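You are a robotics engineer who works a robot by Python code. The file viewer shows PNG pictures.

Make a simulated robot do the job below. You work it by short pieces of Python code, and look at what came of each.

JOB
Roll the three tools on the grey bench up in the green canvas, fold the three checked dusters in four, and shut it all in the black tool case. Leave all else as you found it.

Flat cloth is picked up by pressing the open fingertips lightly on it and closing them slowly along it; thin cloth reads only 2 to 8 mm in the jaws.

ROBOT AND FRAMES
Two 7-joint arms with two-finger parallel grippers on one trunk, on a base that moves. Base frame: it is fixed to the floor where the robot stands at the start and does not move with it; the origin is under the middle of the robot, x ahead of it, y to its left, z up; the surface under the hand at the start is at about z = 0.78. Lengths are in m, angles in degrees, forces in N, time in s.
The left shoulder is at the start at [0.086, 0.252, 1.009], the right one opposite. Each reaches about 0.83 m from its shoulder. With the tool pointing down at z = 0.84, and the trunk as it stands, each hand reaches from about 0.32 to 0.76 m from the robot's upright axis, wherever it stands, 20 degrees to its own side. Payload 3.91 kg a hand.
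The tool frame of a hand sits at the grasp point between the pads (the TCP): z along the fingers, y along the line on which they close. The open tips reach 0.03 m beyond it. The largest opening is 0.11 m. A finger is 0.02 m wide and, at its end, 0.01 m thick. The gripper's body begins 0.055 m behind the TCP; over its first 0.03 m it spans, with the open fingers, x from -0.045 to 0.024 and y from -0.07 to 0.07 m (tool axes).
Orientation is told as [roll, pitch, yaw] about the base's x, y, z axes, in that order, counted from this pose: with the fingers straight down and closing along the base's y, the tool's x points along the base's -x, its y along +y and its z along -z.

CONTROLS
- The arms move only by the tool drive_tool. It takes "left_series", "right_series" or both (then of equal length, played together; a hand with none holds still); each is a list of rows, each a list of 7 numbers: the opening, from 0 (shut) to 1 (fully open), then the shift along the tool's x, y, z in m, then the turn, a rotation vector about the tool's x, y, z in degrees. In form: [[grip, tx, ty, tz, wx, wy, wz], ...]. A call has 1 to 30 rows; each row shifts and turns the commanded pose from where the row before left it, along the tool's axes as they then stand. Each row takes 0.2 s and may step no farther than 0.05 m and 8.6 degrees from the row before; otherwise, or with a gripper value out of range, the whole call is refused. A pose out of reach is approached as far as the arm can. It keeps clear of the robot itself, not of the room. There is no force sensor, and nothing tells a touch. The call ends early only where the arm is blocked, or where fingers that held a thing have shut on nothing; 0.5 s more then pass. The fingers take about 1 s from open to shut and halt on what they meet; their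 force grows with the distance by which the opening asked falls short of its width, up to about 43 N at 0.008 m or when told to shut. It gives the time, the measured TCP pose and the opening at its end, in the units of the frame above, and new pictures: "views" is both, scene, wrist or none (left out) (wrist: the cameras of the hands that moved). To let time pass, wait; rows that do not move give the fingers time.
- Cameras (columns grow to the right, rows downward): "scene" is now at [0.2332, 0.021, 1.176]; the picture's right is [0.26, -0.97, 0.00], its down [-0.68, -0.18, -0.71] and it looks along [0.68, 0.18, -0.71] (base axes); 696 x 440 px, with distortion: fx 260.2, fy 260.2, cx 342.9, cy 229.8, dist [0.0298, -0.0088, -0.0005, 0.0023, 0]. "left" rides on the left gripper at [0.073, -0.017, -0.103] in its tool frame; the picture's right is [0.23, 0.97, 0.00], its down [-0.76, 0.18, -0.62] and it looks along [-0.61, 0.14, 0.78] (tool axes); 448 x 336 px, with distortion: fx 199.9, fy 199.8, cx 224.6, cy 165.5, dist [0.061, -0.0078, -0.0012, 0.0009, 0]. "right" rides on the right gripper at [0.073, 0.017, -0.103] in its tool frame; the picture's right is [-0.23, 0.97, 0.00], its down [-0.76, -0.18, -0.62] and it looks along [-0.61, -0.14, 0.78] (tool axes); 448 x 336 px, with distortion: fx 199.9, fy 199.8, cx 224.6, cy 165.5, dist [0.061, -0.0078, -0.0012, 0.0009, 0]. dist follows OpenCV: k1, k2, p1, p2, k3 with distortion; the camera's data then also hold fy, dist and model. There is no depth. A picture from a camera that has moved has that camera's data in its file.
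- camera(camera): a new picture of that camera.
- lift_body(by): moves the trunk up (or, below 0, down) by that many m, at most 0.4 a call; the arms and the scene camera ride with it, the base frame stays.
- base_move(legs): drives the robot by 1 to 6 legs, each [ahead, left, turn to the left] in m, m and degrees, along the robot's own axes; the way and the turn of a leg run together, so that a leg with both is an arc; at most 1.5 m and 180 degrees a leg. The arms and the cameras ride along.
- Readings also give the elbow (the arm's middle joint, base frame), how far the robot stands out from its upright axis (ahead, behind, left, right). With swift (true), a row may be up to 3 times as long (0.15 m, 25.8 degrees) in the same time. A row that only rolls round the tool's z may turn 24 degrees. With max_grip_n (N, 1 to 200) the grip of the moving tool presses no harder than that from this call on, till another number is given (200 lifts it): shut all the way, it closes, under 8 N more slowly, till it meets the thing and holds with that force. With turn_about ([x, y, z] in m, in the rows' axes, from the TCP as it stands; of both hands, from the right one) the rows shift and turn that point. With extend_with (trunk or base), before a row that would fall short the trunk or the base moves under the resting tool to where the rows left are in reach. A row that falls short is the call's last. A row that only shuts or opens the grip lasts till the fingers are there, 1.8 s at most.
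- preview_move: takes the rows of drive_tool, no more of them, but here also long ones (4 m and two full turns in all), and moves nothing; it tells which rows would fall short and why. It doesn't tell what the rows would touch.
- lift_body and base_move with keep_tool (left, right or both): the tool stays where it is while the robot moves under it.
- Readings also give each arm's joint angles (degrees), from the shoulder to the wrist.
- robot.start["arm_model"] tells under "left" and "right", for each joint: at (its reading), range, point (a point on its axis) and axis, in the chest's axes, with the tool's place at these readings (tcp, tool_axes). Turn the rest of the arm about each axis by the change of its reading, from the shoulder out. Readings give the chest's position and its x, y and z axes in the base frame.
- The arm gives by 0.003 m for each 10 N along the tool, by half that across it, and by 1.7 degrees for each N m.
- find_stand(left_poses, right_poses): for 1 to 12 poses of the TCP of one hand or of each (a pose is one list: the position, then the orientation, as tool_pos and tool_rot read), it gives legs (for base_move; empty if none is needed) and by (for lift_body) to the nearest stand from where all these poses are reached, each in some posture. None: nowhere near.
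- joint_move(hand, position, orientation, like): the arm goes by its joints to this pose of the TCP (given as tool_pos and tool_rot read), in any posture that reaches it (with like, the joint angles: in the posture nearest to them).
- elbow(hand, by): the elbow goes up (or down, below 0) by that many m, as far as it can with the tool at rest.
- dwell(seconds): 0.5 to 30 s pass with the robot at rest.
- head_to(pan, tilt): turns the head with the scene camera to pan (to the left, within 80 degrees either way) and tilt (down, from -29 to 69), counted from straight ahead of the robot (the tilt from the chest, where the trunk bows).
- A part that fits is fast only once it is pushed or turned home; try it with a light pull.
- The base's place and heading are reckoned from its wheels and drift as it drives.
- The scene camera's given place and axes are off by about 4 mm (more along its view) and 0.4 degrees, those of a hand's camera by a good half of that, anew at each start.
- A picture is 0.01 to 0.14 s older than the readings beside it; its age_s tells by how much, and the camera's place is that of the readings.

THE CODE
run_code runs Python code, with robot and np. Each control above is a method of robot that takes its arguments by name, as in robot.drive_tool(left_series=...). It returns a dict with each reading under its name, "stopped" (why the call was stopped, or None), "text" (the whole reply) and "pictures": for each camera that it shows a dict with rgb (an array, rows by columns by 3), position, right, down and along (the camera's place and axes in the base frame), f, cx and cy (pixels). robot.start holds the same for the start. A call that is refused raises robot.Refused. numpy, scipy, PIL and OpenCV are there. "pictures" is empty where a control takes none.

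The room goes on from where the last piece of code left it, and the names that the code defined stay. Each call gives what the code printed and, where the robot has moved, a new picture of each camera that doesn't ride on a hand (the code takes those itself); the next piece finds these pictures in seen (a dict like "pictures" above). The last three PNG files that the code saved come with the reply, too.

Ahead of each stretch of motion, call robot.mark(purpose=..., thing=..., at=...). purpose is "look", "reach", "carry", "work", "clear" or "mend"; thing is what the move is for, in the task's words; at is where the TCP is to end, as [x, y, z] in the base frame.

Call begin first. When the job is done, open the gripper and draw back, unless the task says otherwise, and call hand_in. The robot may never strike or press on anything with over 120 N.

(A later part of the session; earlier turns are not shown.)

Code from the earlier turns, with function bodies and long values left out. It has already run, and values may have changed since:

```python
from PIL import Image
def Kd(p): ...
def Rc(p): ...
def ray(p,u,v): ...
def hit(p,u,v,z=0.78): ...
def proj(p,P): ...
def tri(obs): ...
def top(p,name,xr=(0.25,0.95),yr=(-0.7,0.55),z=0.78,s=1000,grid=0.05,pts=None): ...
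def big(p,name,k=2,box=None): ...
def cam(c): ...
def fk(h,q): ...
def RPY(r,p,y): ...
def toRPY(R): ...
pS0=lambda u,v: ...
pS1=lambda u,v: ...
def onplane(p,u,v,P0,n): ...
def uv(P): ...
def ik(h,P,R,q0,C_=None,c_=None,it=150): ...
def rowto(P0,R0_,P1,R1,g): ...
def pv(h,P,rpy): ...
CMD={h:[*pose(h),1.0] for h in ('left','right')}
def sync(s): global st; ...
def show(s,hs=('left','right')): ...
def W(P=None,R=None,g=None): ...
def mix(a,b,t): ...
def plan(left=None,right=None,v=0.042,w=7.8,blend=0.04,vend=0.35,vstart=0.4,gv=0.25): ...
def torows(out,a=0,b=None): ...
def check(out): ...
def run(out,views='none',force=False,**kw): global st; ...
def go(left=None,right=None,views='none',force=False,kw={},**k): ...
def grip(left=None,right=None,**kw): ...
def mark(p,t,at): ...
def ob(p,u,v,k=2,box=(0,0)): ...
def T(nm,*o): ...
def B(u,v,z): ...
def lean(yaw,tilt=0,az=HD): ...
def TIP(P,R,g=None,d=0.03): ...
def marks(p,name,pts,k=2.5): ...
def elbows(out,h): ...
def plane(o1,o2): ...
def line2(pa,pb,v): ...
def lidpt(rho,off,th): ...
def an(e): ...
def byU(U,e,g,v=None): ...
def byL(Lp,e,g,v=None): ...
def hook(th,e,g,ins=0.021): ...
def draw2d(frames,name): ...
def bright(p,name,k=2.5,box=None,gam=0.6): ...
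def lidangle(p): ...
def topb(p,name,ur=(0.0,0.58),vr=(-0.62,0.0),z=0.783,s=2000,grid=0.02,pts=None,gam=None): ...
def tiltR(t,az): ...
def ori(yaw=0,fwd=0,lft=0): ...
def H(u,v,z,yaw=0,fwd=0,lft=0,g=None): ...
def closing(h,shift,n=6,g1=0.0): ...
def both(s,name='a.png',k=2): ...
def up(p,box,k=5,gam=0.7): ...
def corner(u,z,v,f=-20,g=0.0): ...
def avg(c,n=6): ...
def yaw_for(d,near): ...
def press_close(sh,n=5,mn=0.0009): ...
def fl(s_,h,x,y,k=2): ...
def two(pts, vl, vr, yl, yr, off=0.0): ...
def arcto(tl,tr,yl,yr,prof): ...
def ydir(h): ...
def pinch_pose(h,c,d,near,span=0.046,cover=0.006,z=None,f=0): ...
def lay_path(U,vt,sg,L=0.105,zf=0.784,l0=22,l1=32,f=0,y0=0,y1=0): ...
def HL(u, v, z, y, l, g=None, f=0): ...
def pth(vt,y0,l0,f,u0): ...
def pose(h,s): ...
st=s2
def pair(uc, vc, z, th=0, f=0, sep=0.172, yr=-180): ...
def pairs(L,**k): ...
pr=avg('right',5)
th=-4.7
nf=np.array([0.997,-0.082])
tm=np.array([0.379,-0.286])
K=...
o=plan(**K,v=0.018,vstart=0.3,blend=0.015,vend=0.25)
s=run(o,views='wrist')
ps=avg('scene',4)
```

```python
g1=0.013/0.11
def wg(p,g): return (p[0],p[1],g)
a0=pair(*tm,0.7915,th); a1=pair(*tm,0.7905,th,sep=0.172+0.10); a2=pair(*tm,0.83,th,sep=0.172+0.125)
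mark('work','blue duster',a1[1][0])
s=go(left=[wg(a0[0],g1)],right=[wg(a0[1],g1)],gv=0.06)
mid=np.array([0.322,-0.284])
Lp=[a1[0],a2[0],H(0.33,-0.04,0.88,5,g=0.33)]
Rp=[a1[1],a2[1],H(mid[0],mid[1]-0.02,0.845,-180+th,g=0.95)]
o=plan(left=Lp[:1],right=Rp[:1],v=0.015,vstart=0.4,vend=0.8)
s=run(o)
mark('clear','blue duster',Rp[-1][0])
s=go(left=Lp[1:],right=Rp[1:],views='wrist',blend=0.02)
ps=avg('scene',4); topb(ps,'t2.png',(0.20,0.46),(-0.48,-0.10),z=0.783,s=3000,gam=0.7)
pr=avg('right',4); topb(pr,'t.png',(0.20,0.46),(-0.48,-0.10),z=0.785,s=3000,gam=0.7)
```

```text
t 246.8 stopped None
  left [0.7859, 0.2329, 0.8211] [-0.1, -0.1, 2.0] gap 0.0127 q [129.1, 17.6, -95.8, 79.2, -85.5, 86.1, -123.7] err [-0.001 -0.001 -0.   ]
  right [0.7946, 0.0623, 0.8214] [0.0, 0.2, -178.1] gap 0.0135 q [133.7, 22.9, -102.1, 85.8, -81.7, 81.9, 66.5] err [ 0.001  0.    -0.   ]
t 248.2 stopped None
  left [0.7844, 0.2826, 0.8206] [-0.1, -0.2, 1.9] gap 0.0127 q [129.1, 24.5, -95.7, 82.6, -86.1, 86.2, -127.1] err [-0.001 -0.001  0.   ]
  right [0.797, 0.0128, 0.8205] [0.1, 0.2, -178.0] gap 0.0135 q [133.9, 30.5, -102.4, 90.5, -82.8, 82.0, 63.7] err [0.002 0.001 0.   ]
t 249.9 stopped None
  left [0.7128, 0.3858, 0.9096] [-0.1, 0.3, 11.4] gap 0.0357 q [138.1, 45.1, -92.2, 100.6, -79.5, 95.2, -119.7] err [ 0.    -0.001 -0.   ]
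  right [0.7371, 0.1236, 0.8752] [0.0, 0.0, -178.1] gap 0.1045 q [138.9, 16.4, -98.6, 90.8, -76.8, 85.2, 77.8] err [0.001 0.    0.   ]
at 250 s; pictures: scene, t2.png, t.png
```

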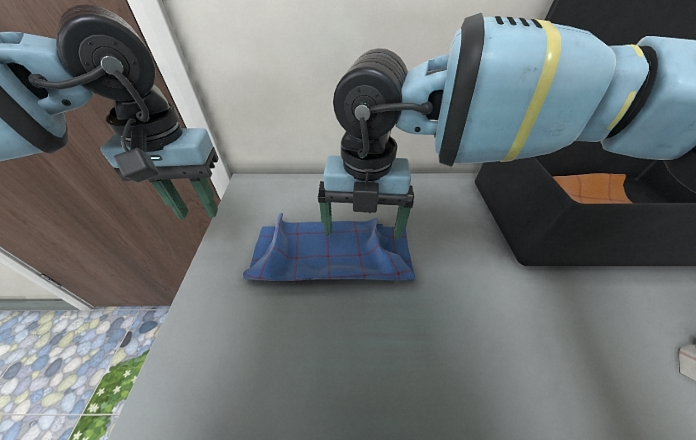

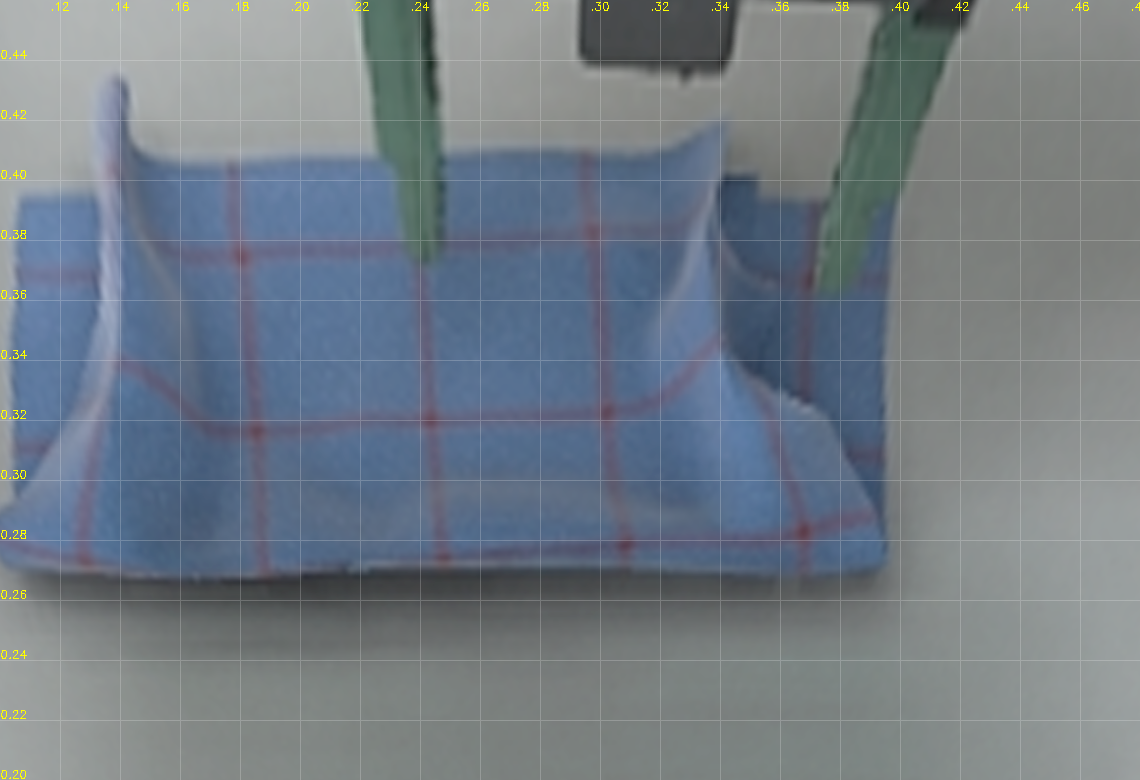

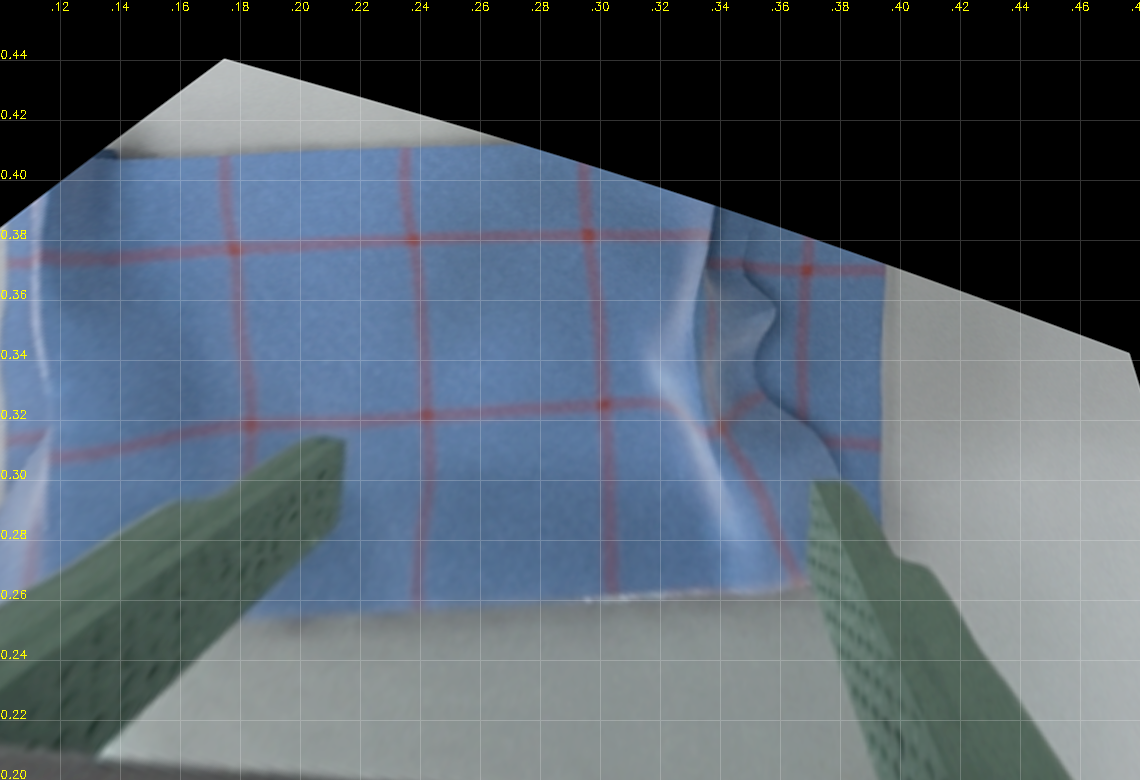

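```python
c=(0.332,-0.248); yw=-179; g0=0.10/0.11
tg=H(c[0],c[1],0.7797,yw,g=g0)
mark('reach','blue duster',tg[0])
s=go(right=[H(c[0],c[1],0.803,yw,g=g0),tg],vend=0.15,blend=0.015)
print(np.array(s['right_tool_pos'])-CMD['right'][0])
mark('work','blue duster',tg[0])
P,R,g=CMD['right']
ez=s['right_tool_pos'][2]-P[2]; P=P+[0,0,-np.clip(0.0017-ez,-0.002,0.002)]
l=[[P,R,g]]+[[P,R,g+(0.016/0.11-g)*(i+1)/16] for i in range(16)]
s=run({'right':l},views='wrist',max_grip_n=200)
big(s['pictures']['right'],'r.png',2)
ps=avg('scene',4); big(ps,'s.png',4,(220,150,460,320))
```

```text
t 251.6 stopped None
  right [0.7412, 0.1808, 0.8122] [-0.3, 0.1, -172.4] gap 0.0995 q [132.0, 6.5, -100.8, 81.0, -81.7, 80.9, 72.6] err [0.002 0.001 0.003]
[0.002 0.001 0.003]
t 258.3 stopped None
  right [0.741, 0.1814, 0.8121] [-0.3, 0.2, -172.3] gap 0.016 q [132.0, 6.5, -100.7, 81.1, -81.8, 80.9, 72.5] err [0.002 0.001 0.002]
at 258 s; pictures: scene, r.png, s.png
```

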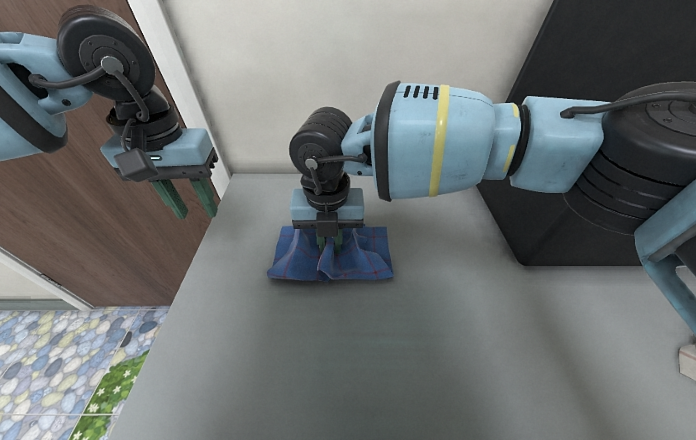

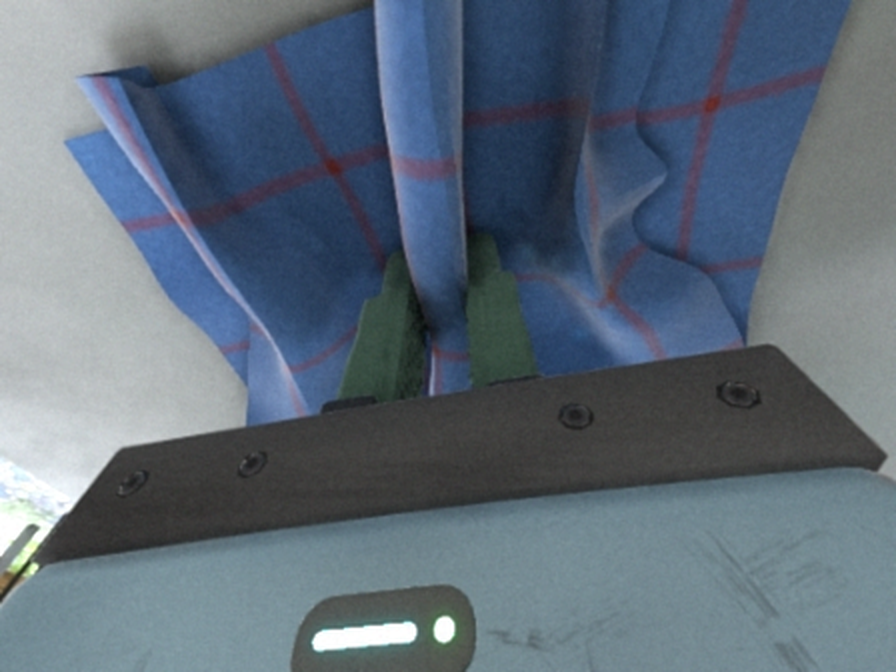

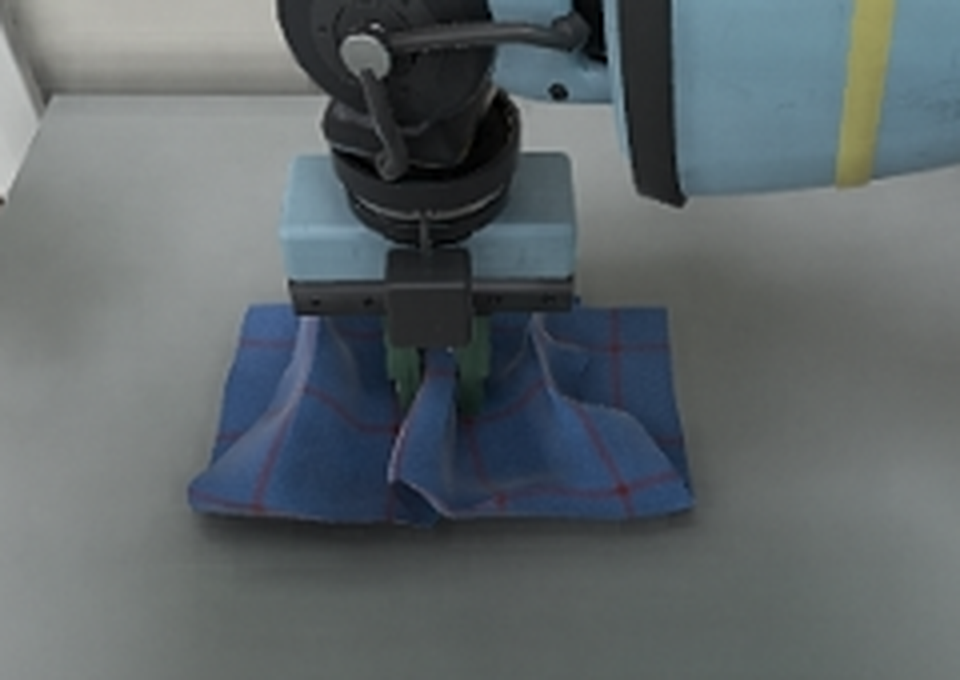

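```python
P,R,g=CMD['right']
s=run({'right':[[P+[0,0,0.003],R,g],[P+[0,0,0.003],R,0.0]]+[[P+[0,0,0.003],R,0.0]]*3},max_grip_n=5)
tg=H(c[0],c[1],0.835,yw,g=0)
mark('work','blue duster',tg[0])
s=go(right=[tg],views='wrist',v=0.012,vstart=0.3)
big(s['pictures']['right'],'r.png',2)
ps=avg('scene',4); big(ps,'s.png',4,(220,150,460,320))
```

```text
t 259.6 stopped None
  right [0.7408, 0.1806, 0.8136] [0.2, 0.2, -172.3] gap 0.0132 q [132.2, 6.3, -100.8, 81.0, -81.7, 81.4, 72.6] err [0.002 0.    0.   ]
t 261.1 stopped None
  right [0.7409, 0.1802, 0.8652] [0.1, 0.2, -172.3] gap 0.013 q [136.3, 6.7, -97.5, 80.5, -78.3, 85.9, 71.9] err [ 0.002 -0.     0.   ]
at 261 s; pictures: scene, r.png, s.png
```

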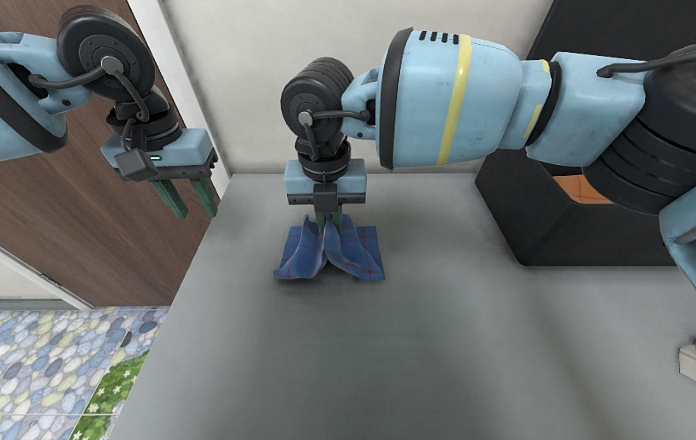

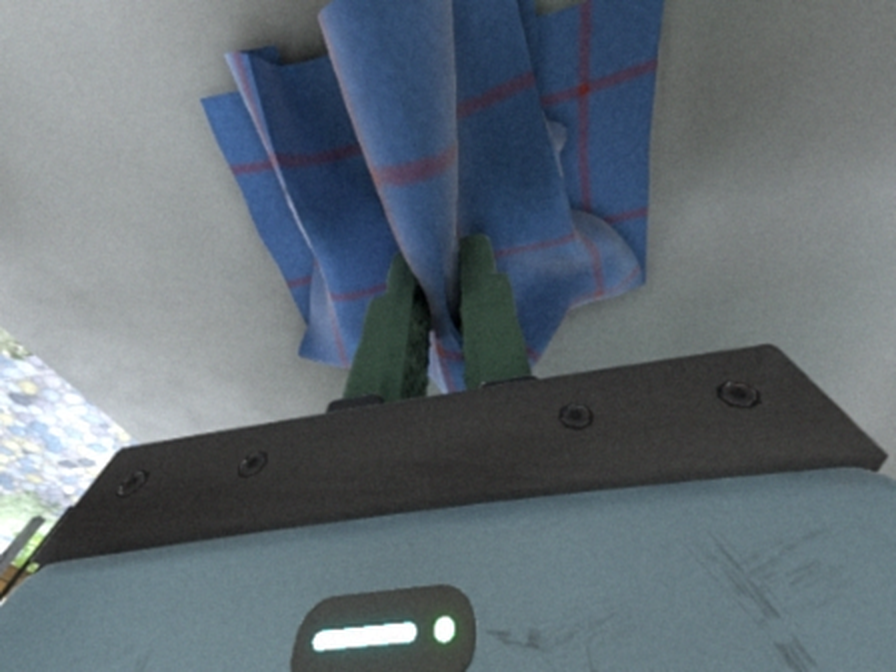

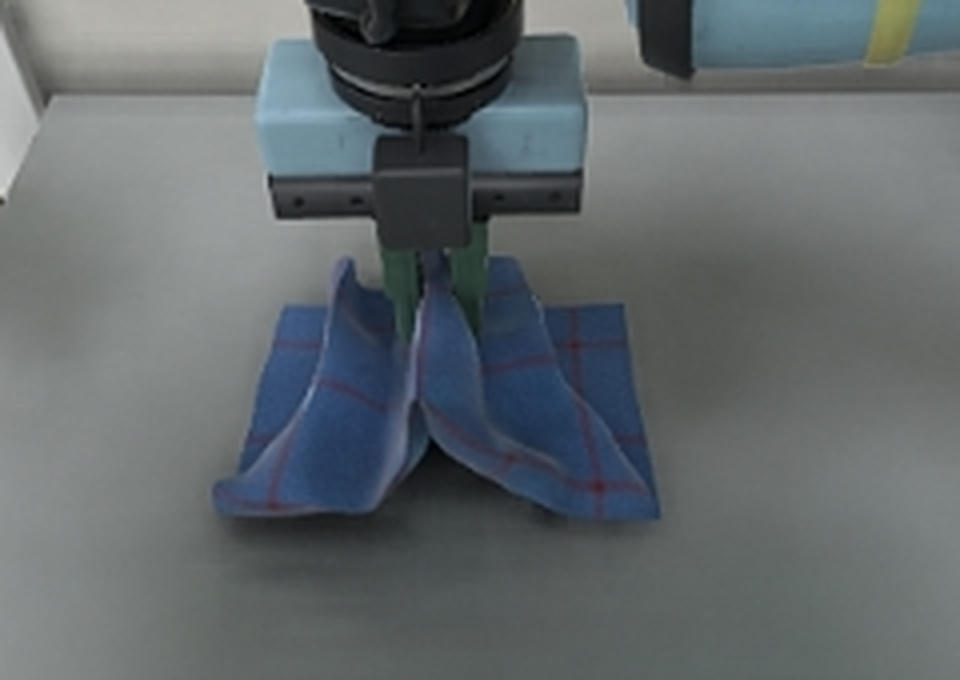

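```python
tg=H(c[0],c[1],0.875,yw,g=0)
s=go(right=[tg],views='wrist',v=0.012,vstart=0.3)
big(s['pictures']['right'],'r.png',2)
ps=avg('scene',4); big(ps,'s.png',4,(220,130,460,320))
```

```text
t 262.5 stopped None
  right [0.7404, 0.1812, 0.9047] [0.1, 0.1, -172.3] gap 0.013 q [139.4, 6.4, -95.0, 78.9, -75.6, 89.6, 71.1] err [ 0.001  0.001 -0.   ]
at 263 s; pictures: scene, r.png, s.png
```

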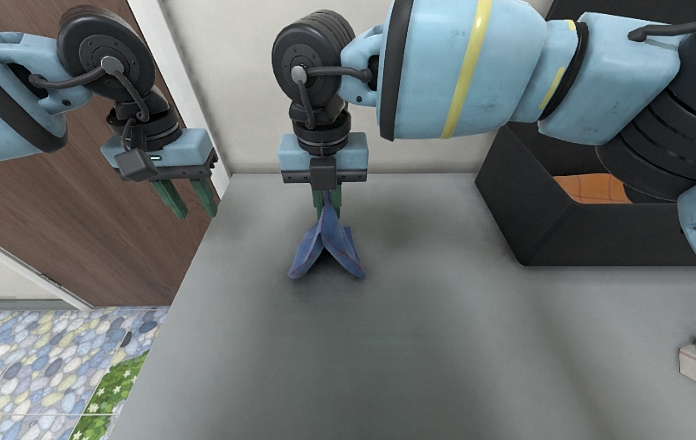

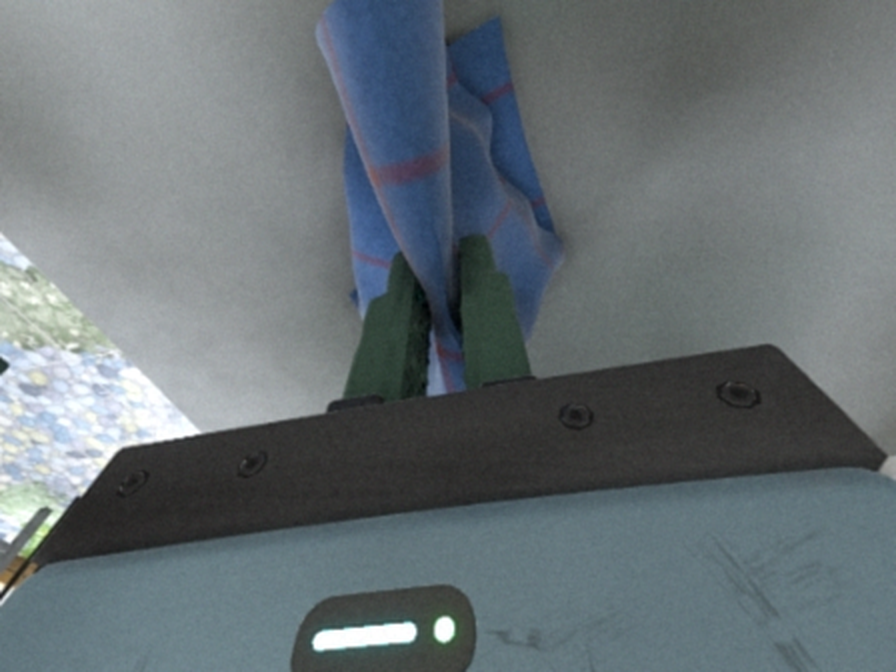

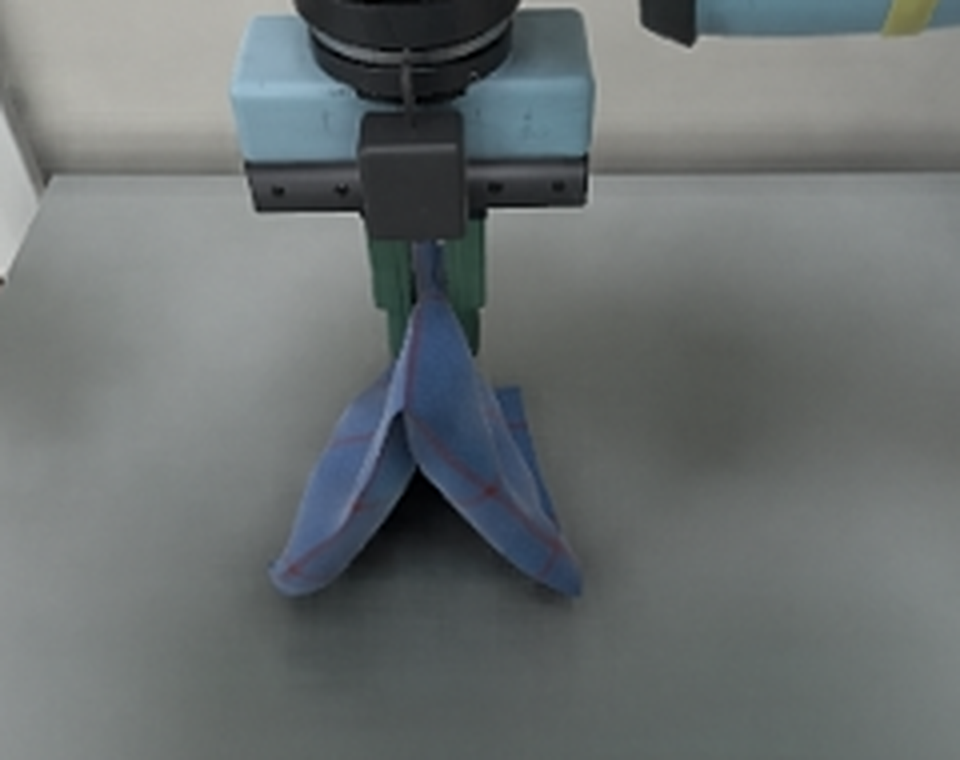

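```python
tg=HL(0.37,-0.40,1.05,-100,0,f=0)
mark('carry','blue duster',tg[0])
o=plan(right=[H(0.335,-0.255,0.93,-172),tg],v=0.025,vstart=0.3,w=7)
print(check(o)[:200])
s=run(o,views='wrist')
big(s['pictures']['right'],'r.png',2)
ps=avg('scene',4); big(ps,'s.png',4,(320,10,560,220))
```

```text
every row is in reach
t 266.4 stopped None
  right [0.7967, 0.0347, 1.0792] [0.1, -0.1, -93.6] gap 0.0127 q [151.7, 19.9, -87.0, 68.0, -70.5, 110.0, -27.3] err [ 0.002  0.001 -0.001]
at 267 s; pictures: scene, r.png, s.png
```

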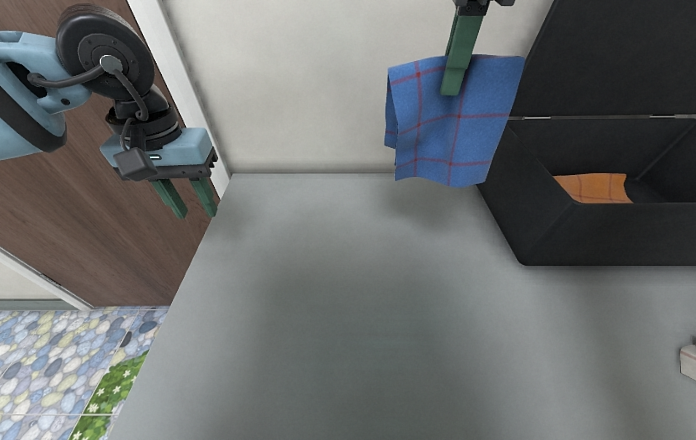

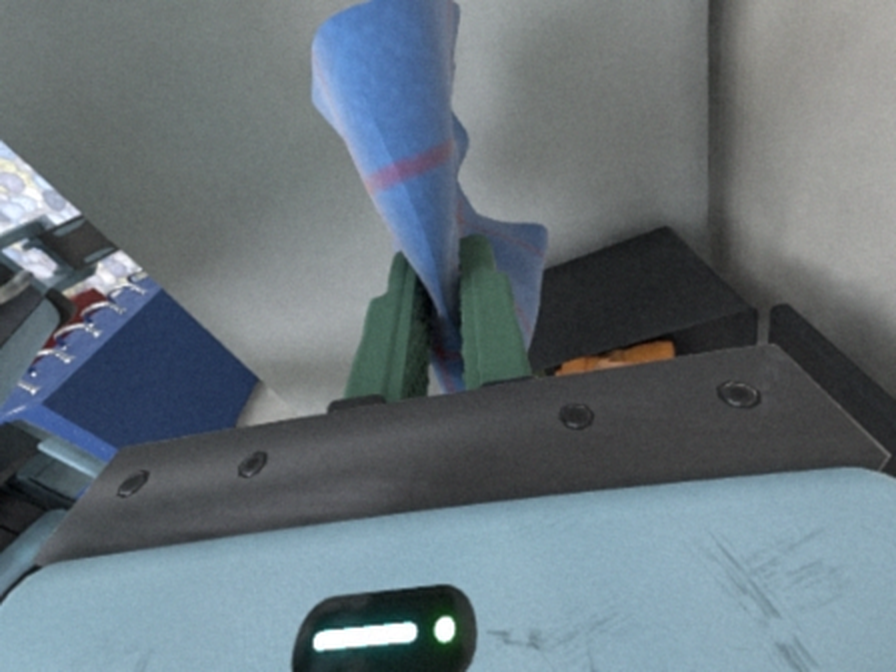

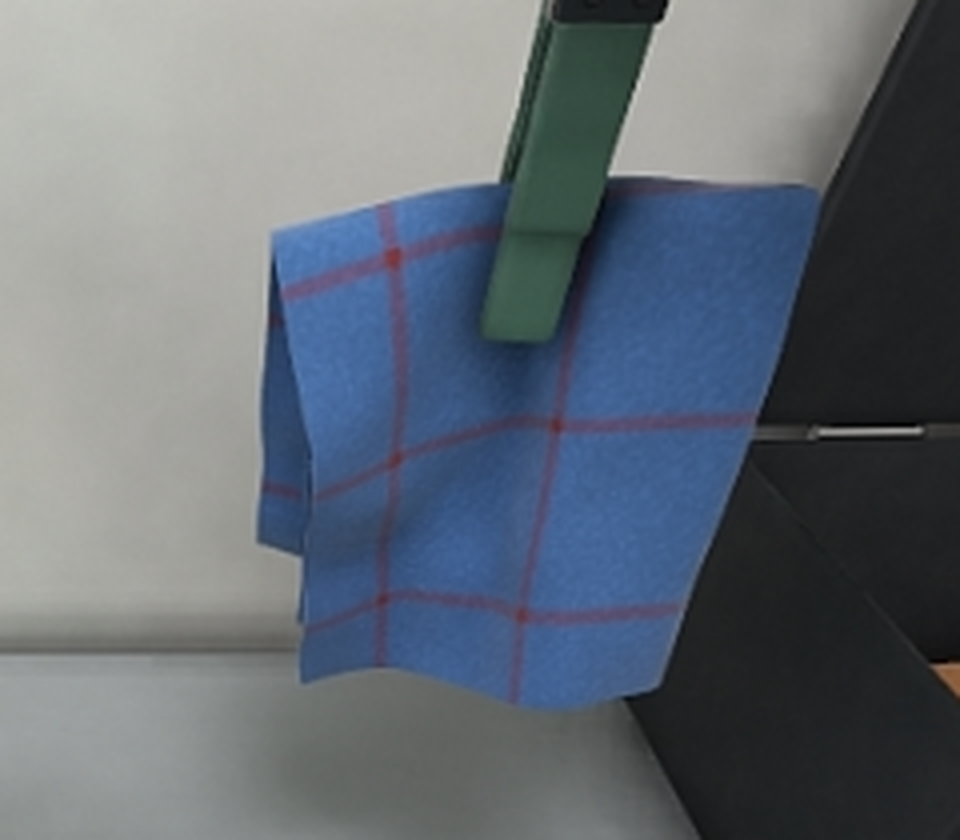

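```python
pre=[HL(0.385,-0.52,1.08,-55,0,f=3),HL(0.415,-0.645,1.075,-10,-3,f=5),HL(0.44,-0.66,1.01,-2,-12,f=2),HL(0.445,-0.632,0.92,0,-22)]
lay=[HL(0.445,-0.628,0.90,0,-24),HL(0.445,-0.655,0.868,0,-27),HL(0.445,-0.698,0.828,0,-31),HL(0.445,-0.724,0.806,0,-33)]
o=plan(right=pre+lay,v=0.04,w=8.2); print(len(o['right']),check(o)[:300])
o=plan(right=pre,v=0.028,vstart=0.3,w=7.5); print(len(o['right']),check(o)[:300])
print(elbows(o,'right')[::3])
```

```text
21 right hand would fall short: row 18, 19, 20, 21 (row 18: joint 7 at its end (1 is at the shoulder); short by 0.006 m and 0.0 degrees; the last pose is in reach with the trunk moved by -0.05 m; with extend_with the robot looks for a place from which the rows are in reach)
19 every row is in reach
[[   0.173   -0.614    1.155    0.     151.847   21.021  -86.628   68.36   -70.869  110.777  -32.005]
 [   0.16    -0.642    1.16     0.     153.993   26.009  -88.571   67.366  -72.182  113.     -60.11 ]
 [   0.143   -0.668    1.166    0.     156.828   30.928  -92.503   65.346  -73.334  113.     -90.626]
 [   0.133   -0.695    1.155    0.     155.937   36.078  -91.592   61.956  -77.44   112.446 -121.606]
 [   0.132   -0.711    1.137    0.     152.721   39.386  -90.455   53.606  -79.082  110.314 -153.987]
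 [   0.144   -0.72     1.092    0.     142.866   41.179  -87.958   48.793  -73.622  104.6   -166.145]
 [   0.144   -0.73     1.056    0.     135.091   43.485  -86.053   51.993  -68.973   98.672 -167.055]]
at 267 s; pictures: scene
```

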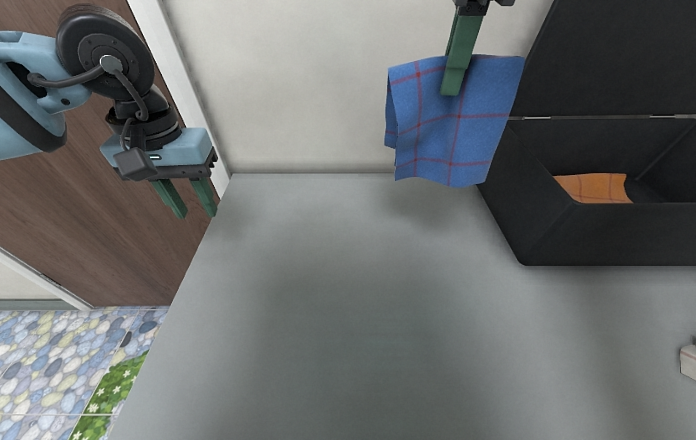

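```python
def forearm(o,h='right'):
    q=st[h+'_joint angles'];C_=np.array(st['chest axes']).T;c_=np.array(st['chest position']);out=[]
    for P,R,g in o[h]:
        q,er=ik(h,P,R,q,C_,c_); pts=fk(h,q)[2]; e=uv(C_@pts[3]+c_); w_=uv(C_@pts[5]+c_)
        t=(0.30-e[0])/(w_[0]-e[0]); out.append(np.r_[e,w_,(e+t*(w_-e))[1:],q[6],er])
    return np.array(out)
pre=[HL(0.385,-0.52,1.08,-55,0,f=3),HL(0.415,-0.645,1.075,-12,-3,f=5),HL(0.44,-0.66,1.01,-4,-12,f=2),HL(0.445,-0.632,0.92,-2,-21)]
for ye,le in [(-9,-30),(-12,-30),(-8,-26)]:
    lay=[HL(0.445,-0.628,0.90,-2,-23),HL(0.445,-0.655,0.868,-4,-25),HL(0.444,-0.698,0.828,ye*0.8,le+2),HL(0.442,-0.724,0.806,ye,le)]
    o=plan(right=pre+lay,v=0.04,w=8.2); print(len(o['right']),check(o)[:200]); print(forearm(o)[-2:])
```

```text
20 right hand would fall short: row 19, 20 (row 19: joint 7 at its end (1 is at the shoulder); short by 0.009 m and 1.0 degrees; another posture of the arm reaches the last pose; with extend_with the rob
[[   0.122   -0.753    0.955    0.421   -0.808    1.013   -0.786    0.989 -170.       0.01 ]
 [   0.115   -0.759    0.947    0.413   -0.821    1.      -0.798    0.98  -170.       0.016]]
20 right hand would fall short: row 20 (row 20: joint 7 at its end (1 is at the shoulder); short by 0.005 m and 0.0 degrees; another posture of the arm reaches the last pose; with extend_with the robot l
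[[   0.125   -0.751    0.956    0.422   -0.813    1.011   -0.788    0.989 -170.       0.002]
 [   0.117   -0.757    0.949    0.414   -0.827    0.998   -0.8      0.979 -170.       0.007]]
20 right hand would fall short: row 19, 20 (row 19: joint 7 at its end (1 is at the shoulder); short by 0.006 m and 0.0 degrees; another posture of the arm reaches the last pose; with extend_with the rob
[[   0.125   -0.753    0.964    0.425   -0.796    1.019   -0.778    0.996 -170.       0.008]
 [   0.117   -0.759    0.957    0.418   -0.809    1.006   -0.79     0.987 -170.       0.014]]
at 267 s; pictures: scene
```

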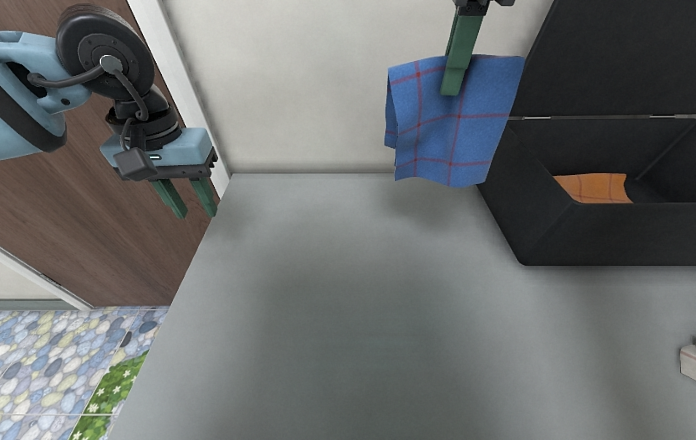

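```python
C_=np.array(st['chest axes']).T;c_=np.array(st['chest position'])
pts=fk('right',np.array([133.9,39.3,-115.9,54.8,-104.0,88.9,-158.7]))[2]; print('orange lay',uv(C_@pts[3]+c_),uv(C_@pts[5]+c_))
for y0,ye,l0,le,f in [(-5,-10,-14,-15,0),(-5,-12,-16,-18,0),(-4,-8,-12,-10,0),(-5,-10,-14,-15,-3),(-5,-10,-14,-15,3)]:
    pre=[HL(0.385,-0.52,1.08,-55,0,f=3),HL(0.415,-0.645,1.075,-14,-3,f=5),HL(0.44,-0.66,1.01,y0-1,-8,f=2),HL(0.445,-0.628,0.92,y0,l0)]
    lay=[HL(0.445,-0.624,0.90,y0,l0),HL(0.445,-0.652,0.868,y0-1,l0,f=f/2),HL(0.444,-0.697,0.828,ye*0.85,le,f=f),HL(0.442,-0.724,0.808,ye,le,f=f)]
    o=plan(right=pre+lay,v=0.04,w=8.2); print(len(o['right']),check(o)[:100]); print(forearm(o)[-1:])
```

```text
orange lay [ 0.16  -0.713  1.038] [ 0.461 -0.677  0.98 ]
20 every row is in reach
[[   0.124   -0.758    1.015    0.432   -0.78     1.021   -0.77     1.018 -168.709    0.   ]]
20 every row is in reach
[[   0.121   -0.761    1.012    0.428   -0.79     1.017   -0.778    1.015 -168.09     0.   ]]
20 every row is in reach
[[   0.128   -0.753    1.02     0.437   -0.762    1.025   -0.758    1.023 -168.018    0.   ]]
20 every row is in reach
[[   0.137   -0.744    1.004    0.443   -0.782    1.02    -0.764    1.013 -170.       0.   ]]
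20 every row is in reach
[[   0.113   -0.769    1.014    0.421   -0.778    1.02    -0.774    1.018 -167.046    0.   ]]
at 267 s; pictures: scene
```

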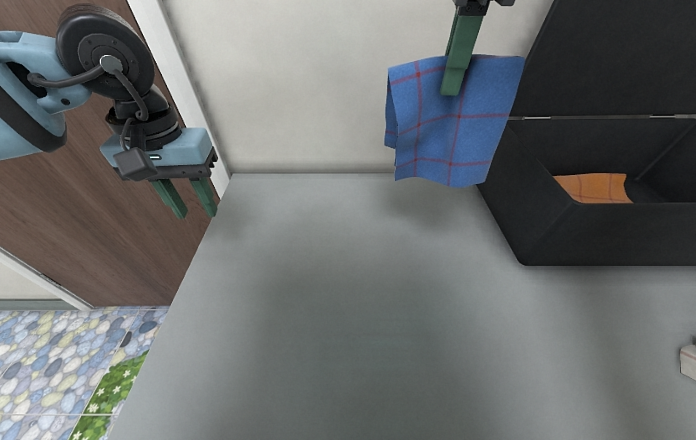

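```python
y0,ye,l0,le=-5,-11,-16,-18
pre=[HL(0.385,-0.52,1.08,-55,0,f=3),HL(0.415,-0.65,1.075,-14,-3,f=5),HL(0.438,-0.665,1.01,y0-1,-8,f=2),HL(0.443,-0.632,0.92,y0,l0)]
lay=[HL(0.443,-0.626,0.90,y0,l0),HL(0.443,-0.652,0.868,y0-1,l0),HL(0.442,-0.697,0.828,ye*0.85,le),HL(0.44,-0.724,0.808,ye,le)]
mark('carry','blue duster',lay[-1][0])
s=go(right=pre,views='wrist',v=0.028,vstart=0.3,w=7.5)
print(uv(s['right_elbow']))
pr=avg('right',4); bright(pr,'r.png',2.5)
ps=avg('scene',4); Image.fromarray(up(ps,(470,40,696,270),4.5,0.6)).save('s.png')
```

```text
time: 269.7
left_tool_pos: [0.7125, 0.3865, 0.9095]
left_tool_rot: [-0.1, 0.3, 11.4]
left_finger_gap: 0.0357
left_joint angles: [138.2, 45.1, -92.1, 100.6, -79.4, 95.4, -119.7]
left_elbow: [0.4901, 0.597, 1.0661]
right_tool_pos: [0.8362, -0.1179, 1.1081]
right_tool_rot: [1.0, -3.4, -36.6]
right_finger_gap: 0.0
right_joint angles: [154.0, 33.4, -87.3, 63.9, -78.7, 115.1, -103.3]
right_elbow: [0.6041, -0.2721, 1.1521]
right joints allow a turn about the tool's z of: [280.0, -60.0]
trunk travel left (down, up): [-0.269, 0.245]
robot x, y, heading: [0.2161, 0.0928, 7.1]
stands out: [0.64, 0.32, 0.54, 0.48]
chest position: [0.2823, 0.1022, 1.0208]
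chest axes: [[0.8109, 0.0985, -0.5769], [-0.1207, 0.9927, -0.0002], [0.5726, 0.0698, 0.8168]]
head pan, tilt: [-0.1, 47.9]
stopped in row 9 (right hand): the held thing left the tool; the commanded pose is now the measured one
t 269.7 stopped stopped in row 9 (right hand): the held thing left the tool; the commanded pose is now the measured one
  left [0.7125, 0.3865, 0.9095] [-0.1, 0.3, 11.4] gap 0.0357 q [138.2, 45.1, -92.1, 100.6, -79.4, 95.4, -119.7] err [ 0.    -0.    -0.001]
  right [0.8362, -0.1179, 1.1081] [1.0, -3.4, -36.6] gap 0.0 q [154.0, 33.4, -87.3, 63.9, -78.7, 115.1, -103.3] err [-0.059  0.078  0.159]
Traceback (most recent call last):
  File "code121", line 5, in <module>
    s=go(right=pre,views='wrist',v=0.028,vstart=0.3,w=7.5)
  File "code9", line 66, in go
    def go(left=None,right=None,views='none',force=False,kw={},**k): return run(plan(left,right,**k),views,force,**kw)
                                                                            ~~~^^^^^^^^^^^^^^^^^^^^^^^^^^^^^^^^^^^^^^^
  File "code9", line 64, in run
    print(s['text']); show(s); sync(s); raise Exception('STOPPED '+str(s['stopped']))
                                        ^^^^^^^^^^^^^^^^^^^^^^^^^^^^^^^^^^^^^^^^^^^^^
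Exception: STOPPED stopped in row 9 (right hand): the held thing left the tool; the commanded pose is now the measured one
at 270 s; pictures: scene
```

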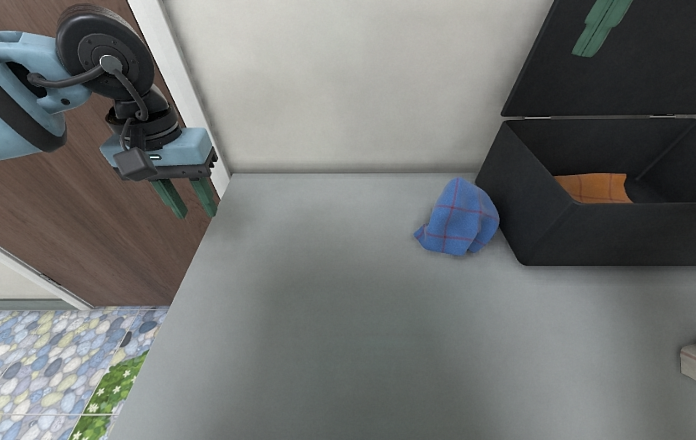

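```python
CMD['right'][2]=0.0
ps=avg('scene',8); pr=avg('right',5); pl=avg('left',5)
Image.fromarray(up(ps,(400,160,520,270),9,0.7)).save('s.png')
big(pr,'r.png',2.5); big(pl,'l.png',2)
```

```text
at 270 s; pictures: s.png, r.png, l.png
```

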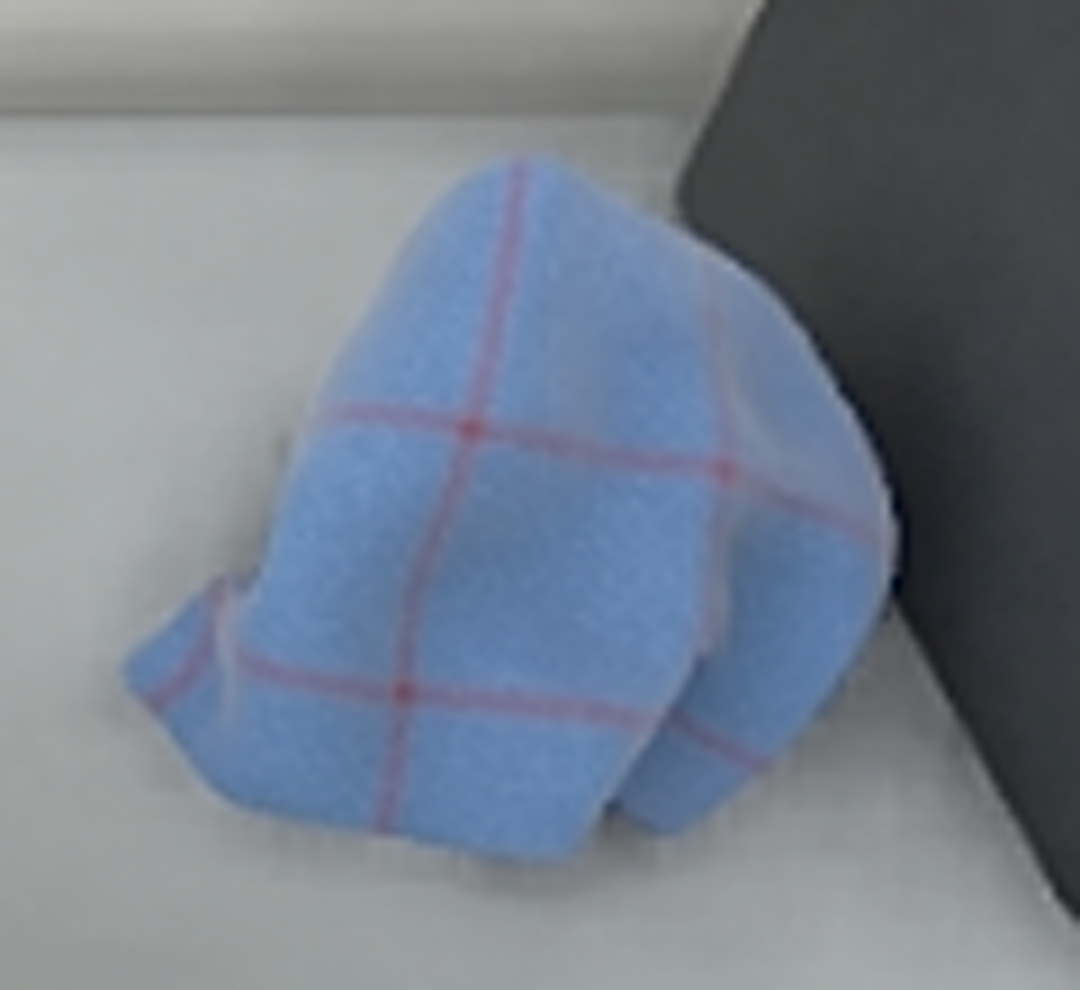

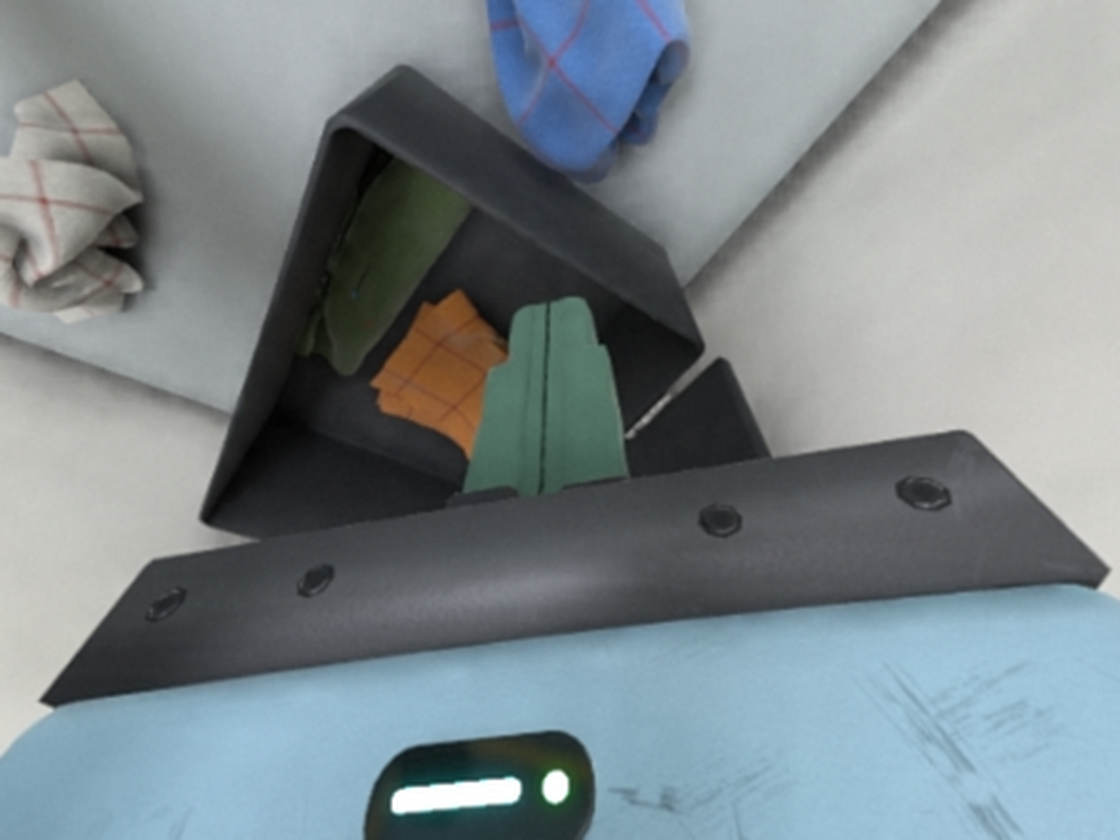

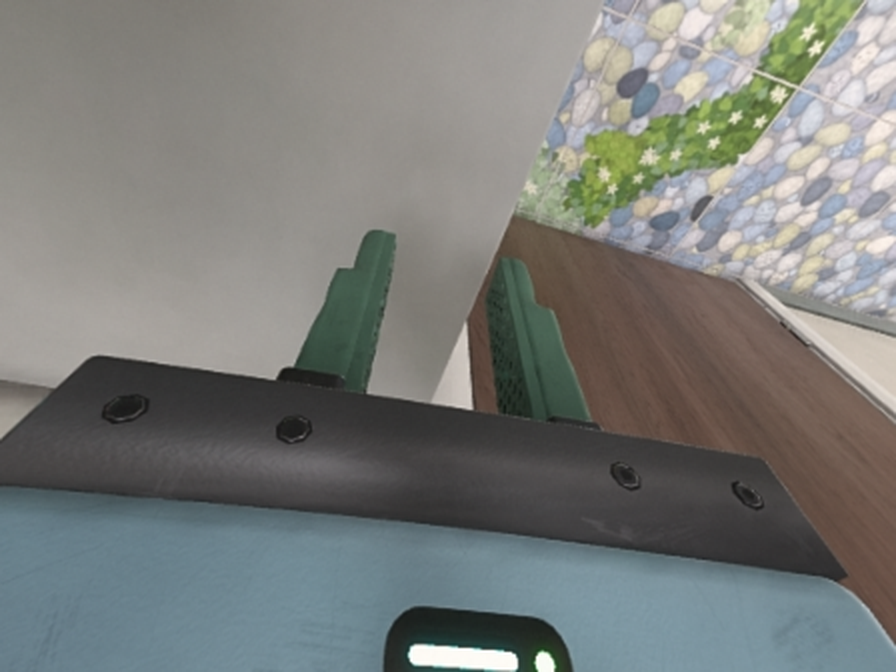

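```python
p_,x,y=ob(ps,120,668,9,(400,160)); print(uv(hit(p_,x,y,0.785)))
Image.fromarray(up(pr,(100,30,210,170),8,0.5)).save('roll.png')
tg=H(0.375,-0.44,0.90,-60,g=0.45)
mark('mend','blue duster',tg[0])
s=go(right=[H(0.38,-0.47,1.0,-52,g=0.3),tg],views='wrist',kw=dict(max_grip_n=200))
pr=avg('right',5); Image.fromarray(up(pr,(60,0,380,200),3.6,0.7)).save('r.png')
topb(pr,'t.png',(0.28,0.54),(-0.60,-0.34),z=0.785,s=4000,gam=0.7)
```

```text
[ 0.371 -0.409  0.785]
t 271.4 stopped None
  right [0.8042, -0.0052, 0.9293] [-0.2, -0.1, -53.1] gap 0.049 q [138.5, 31.7, -91.1, 86.3, -79.0, 96.9, -64.8] err [-0.001  0.    -0.001]
at 271 s; pictures: scene, roll.png, r.png, t.png
```

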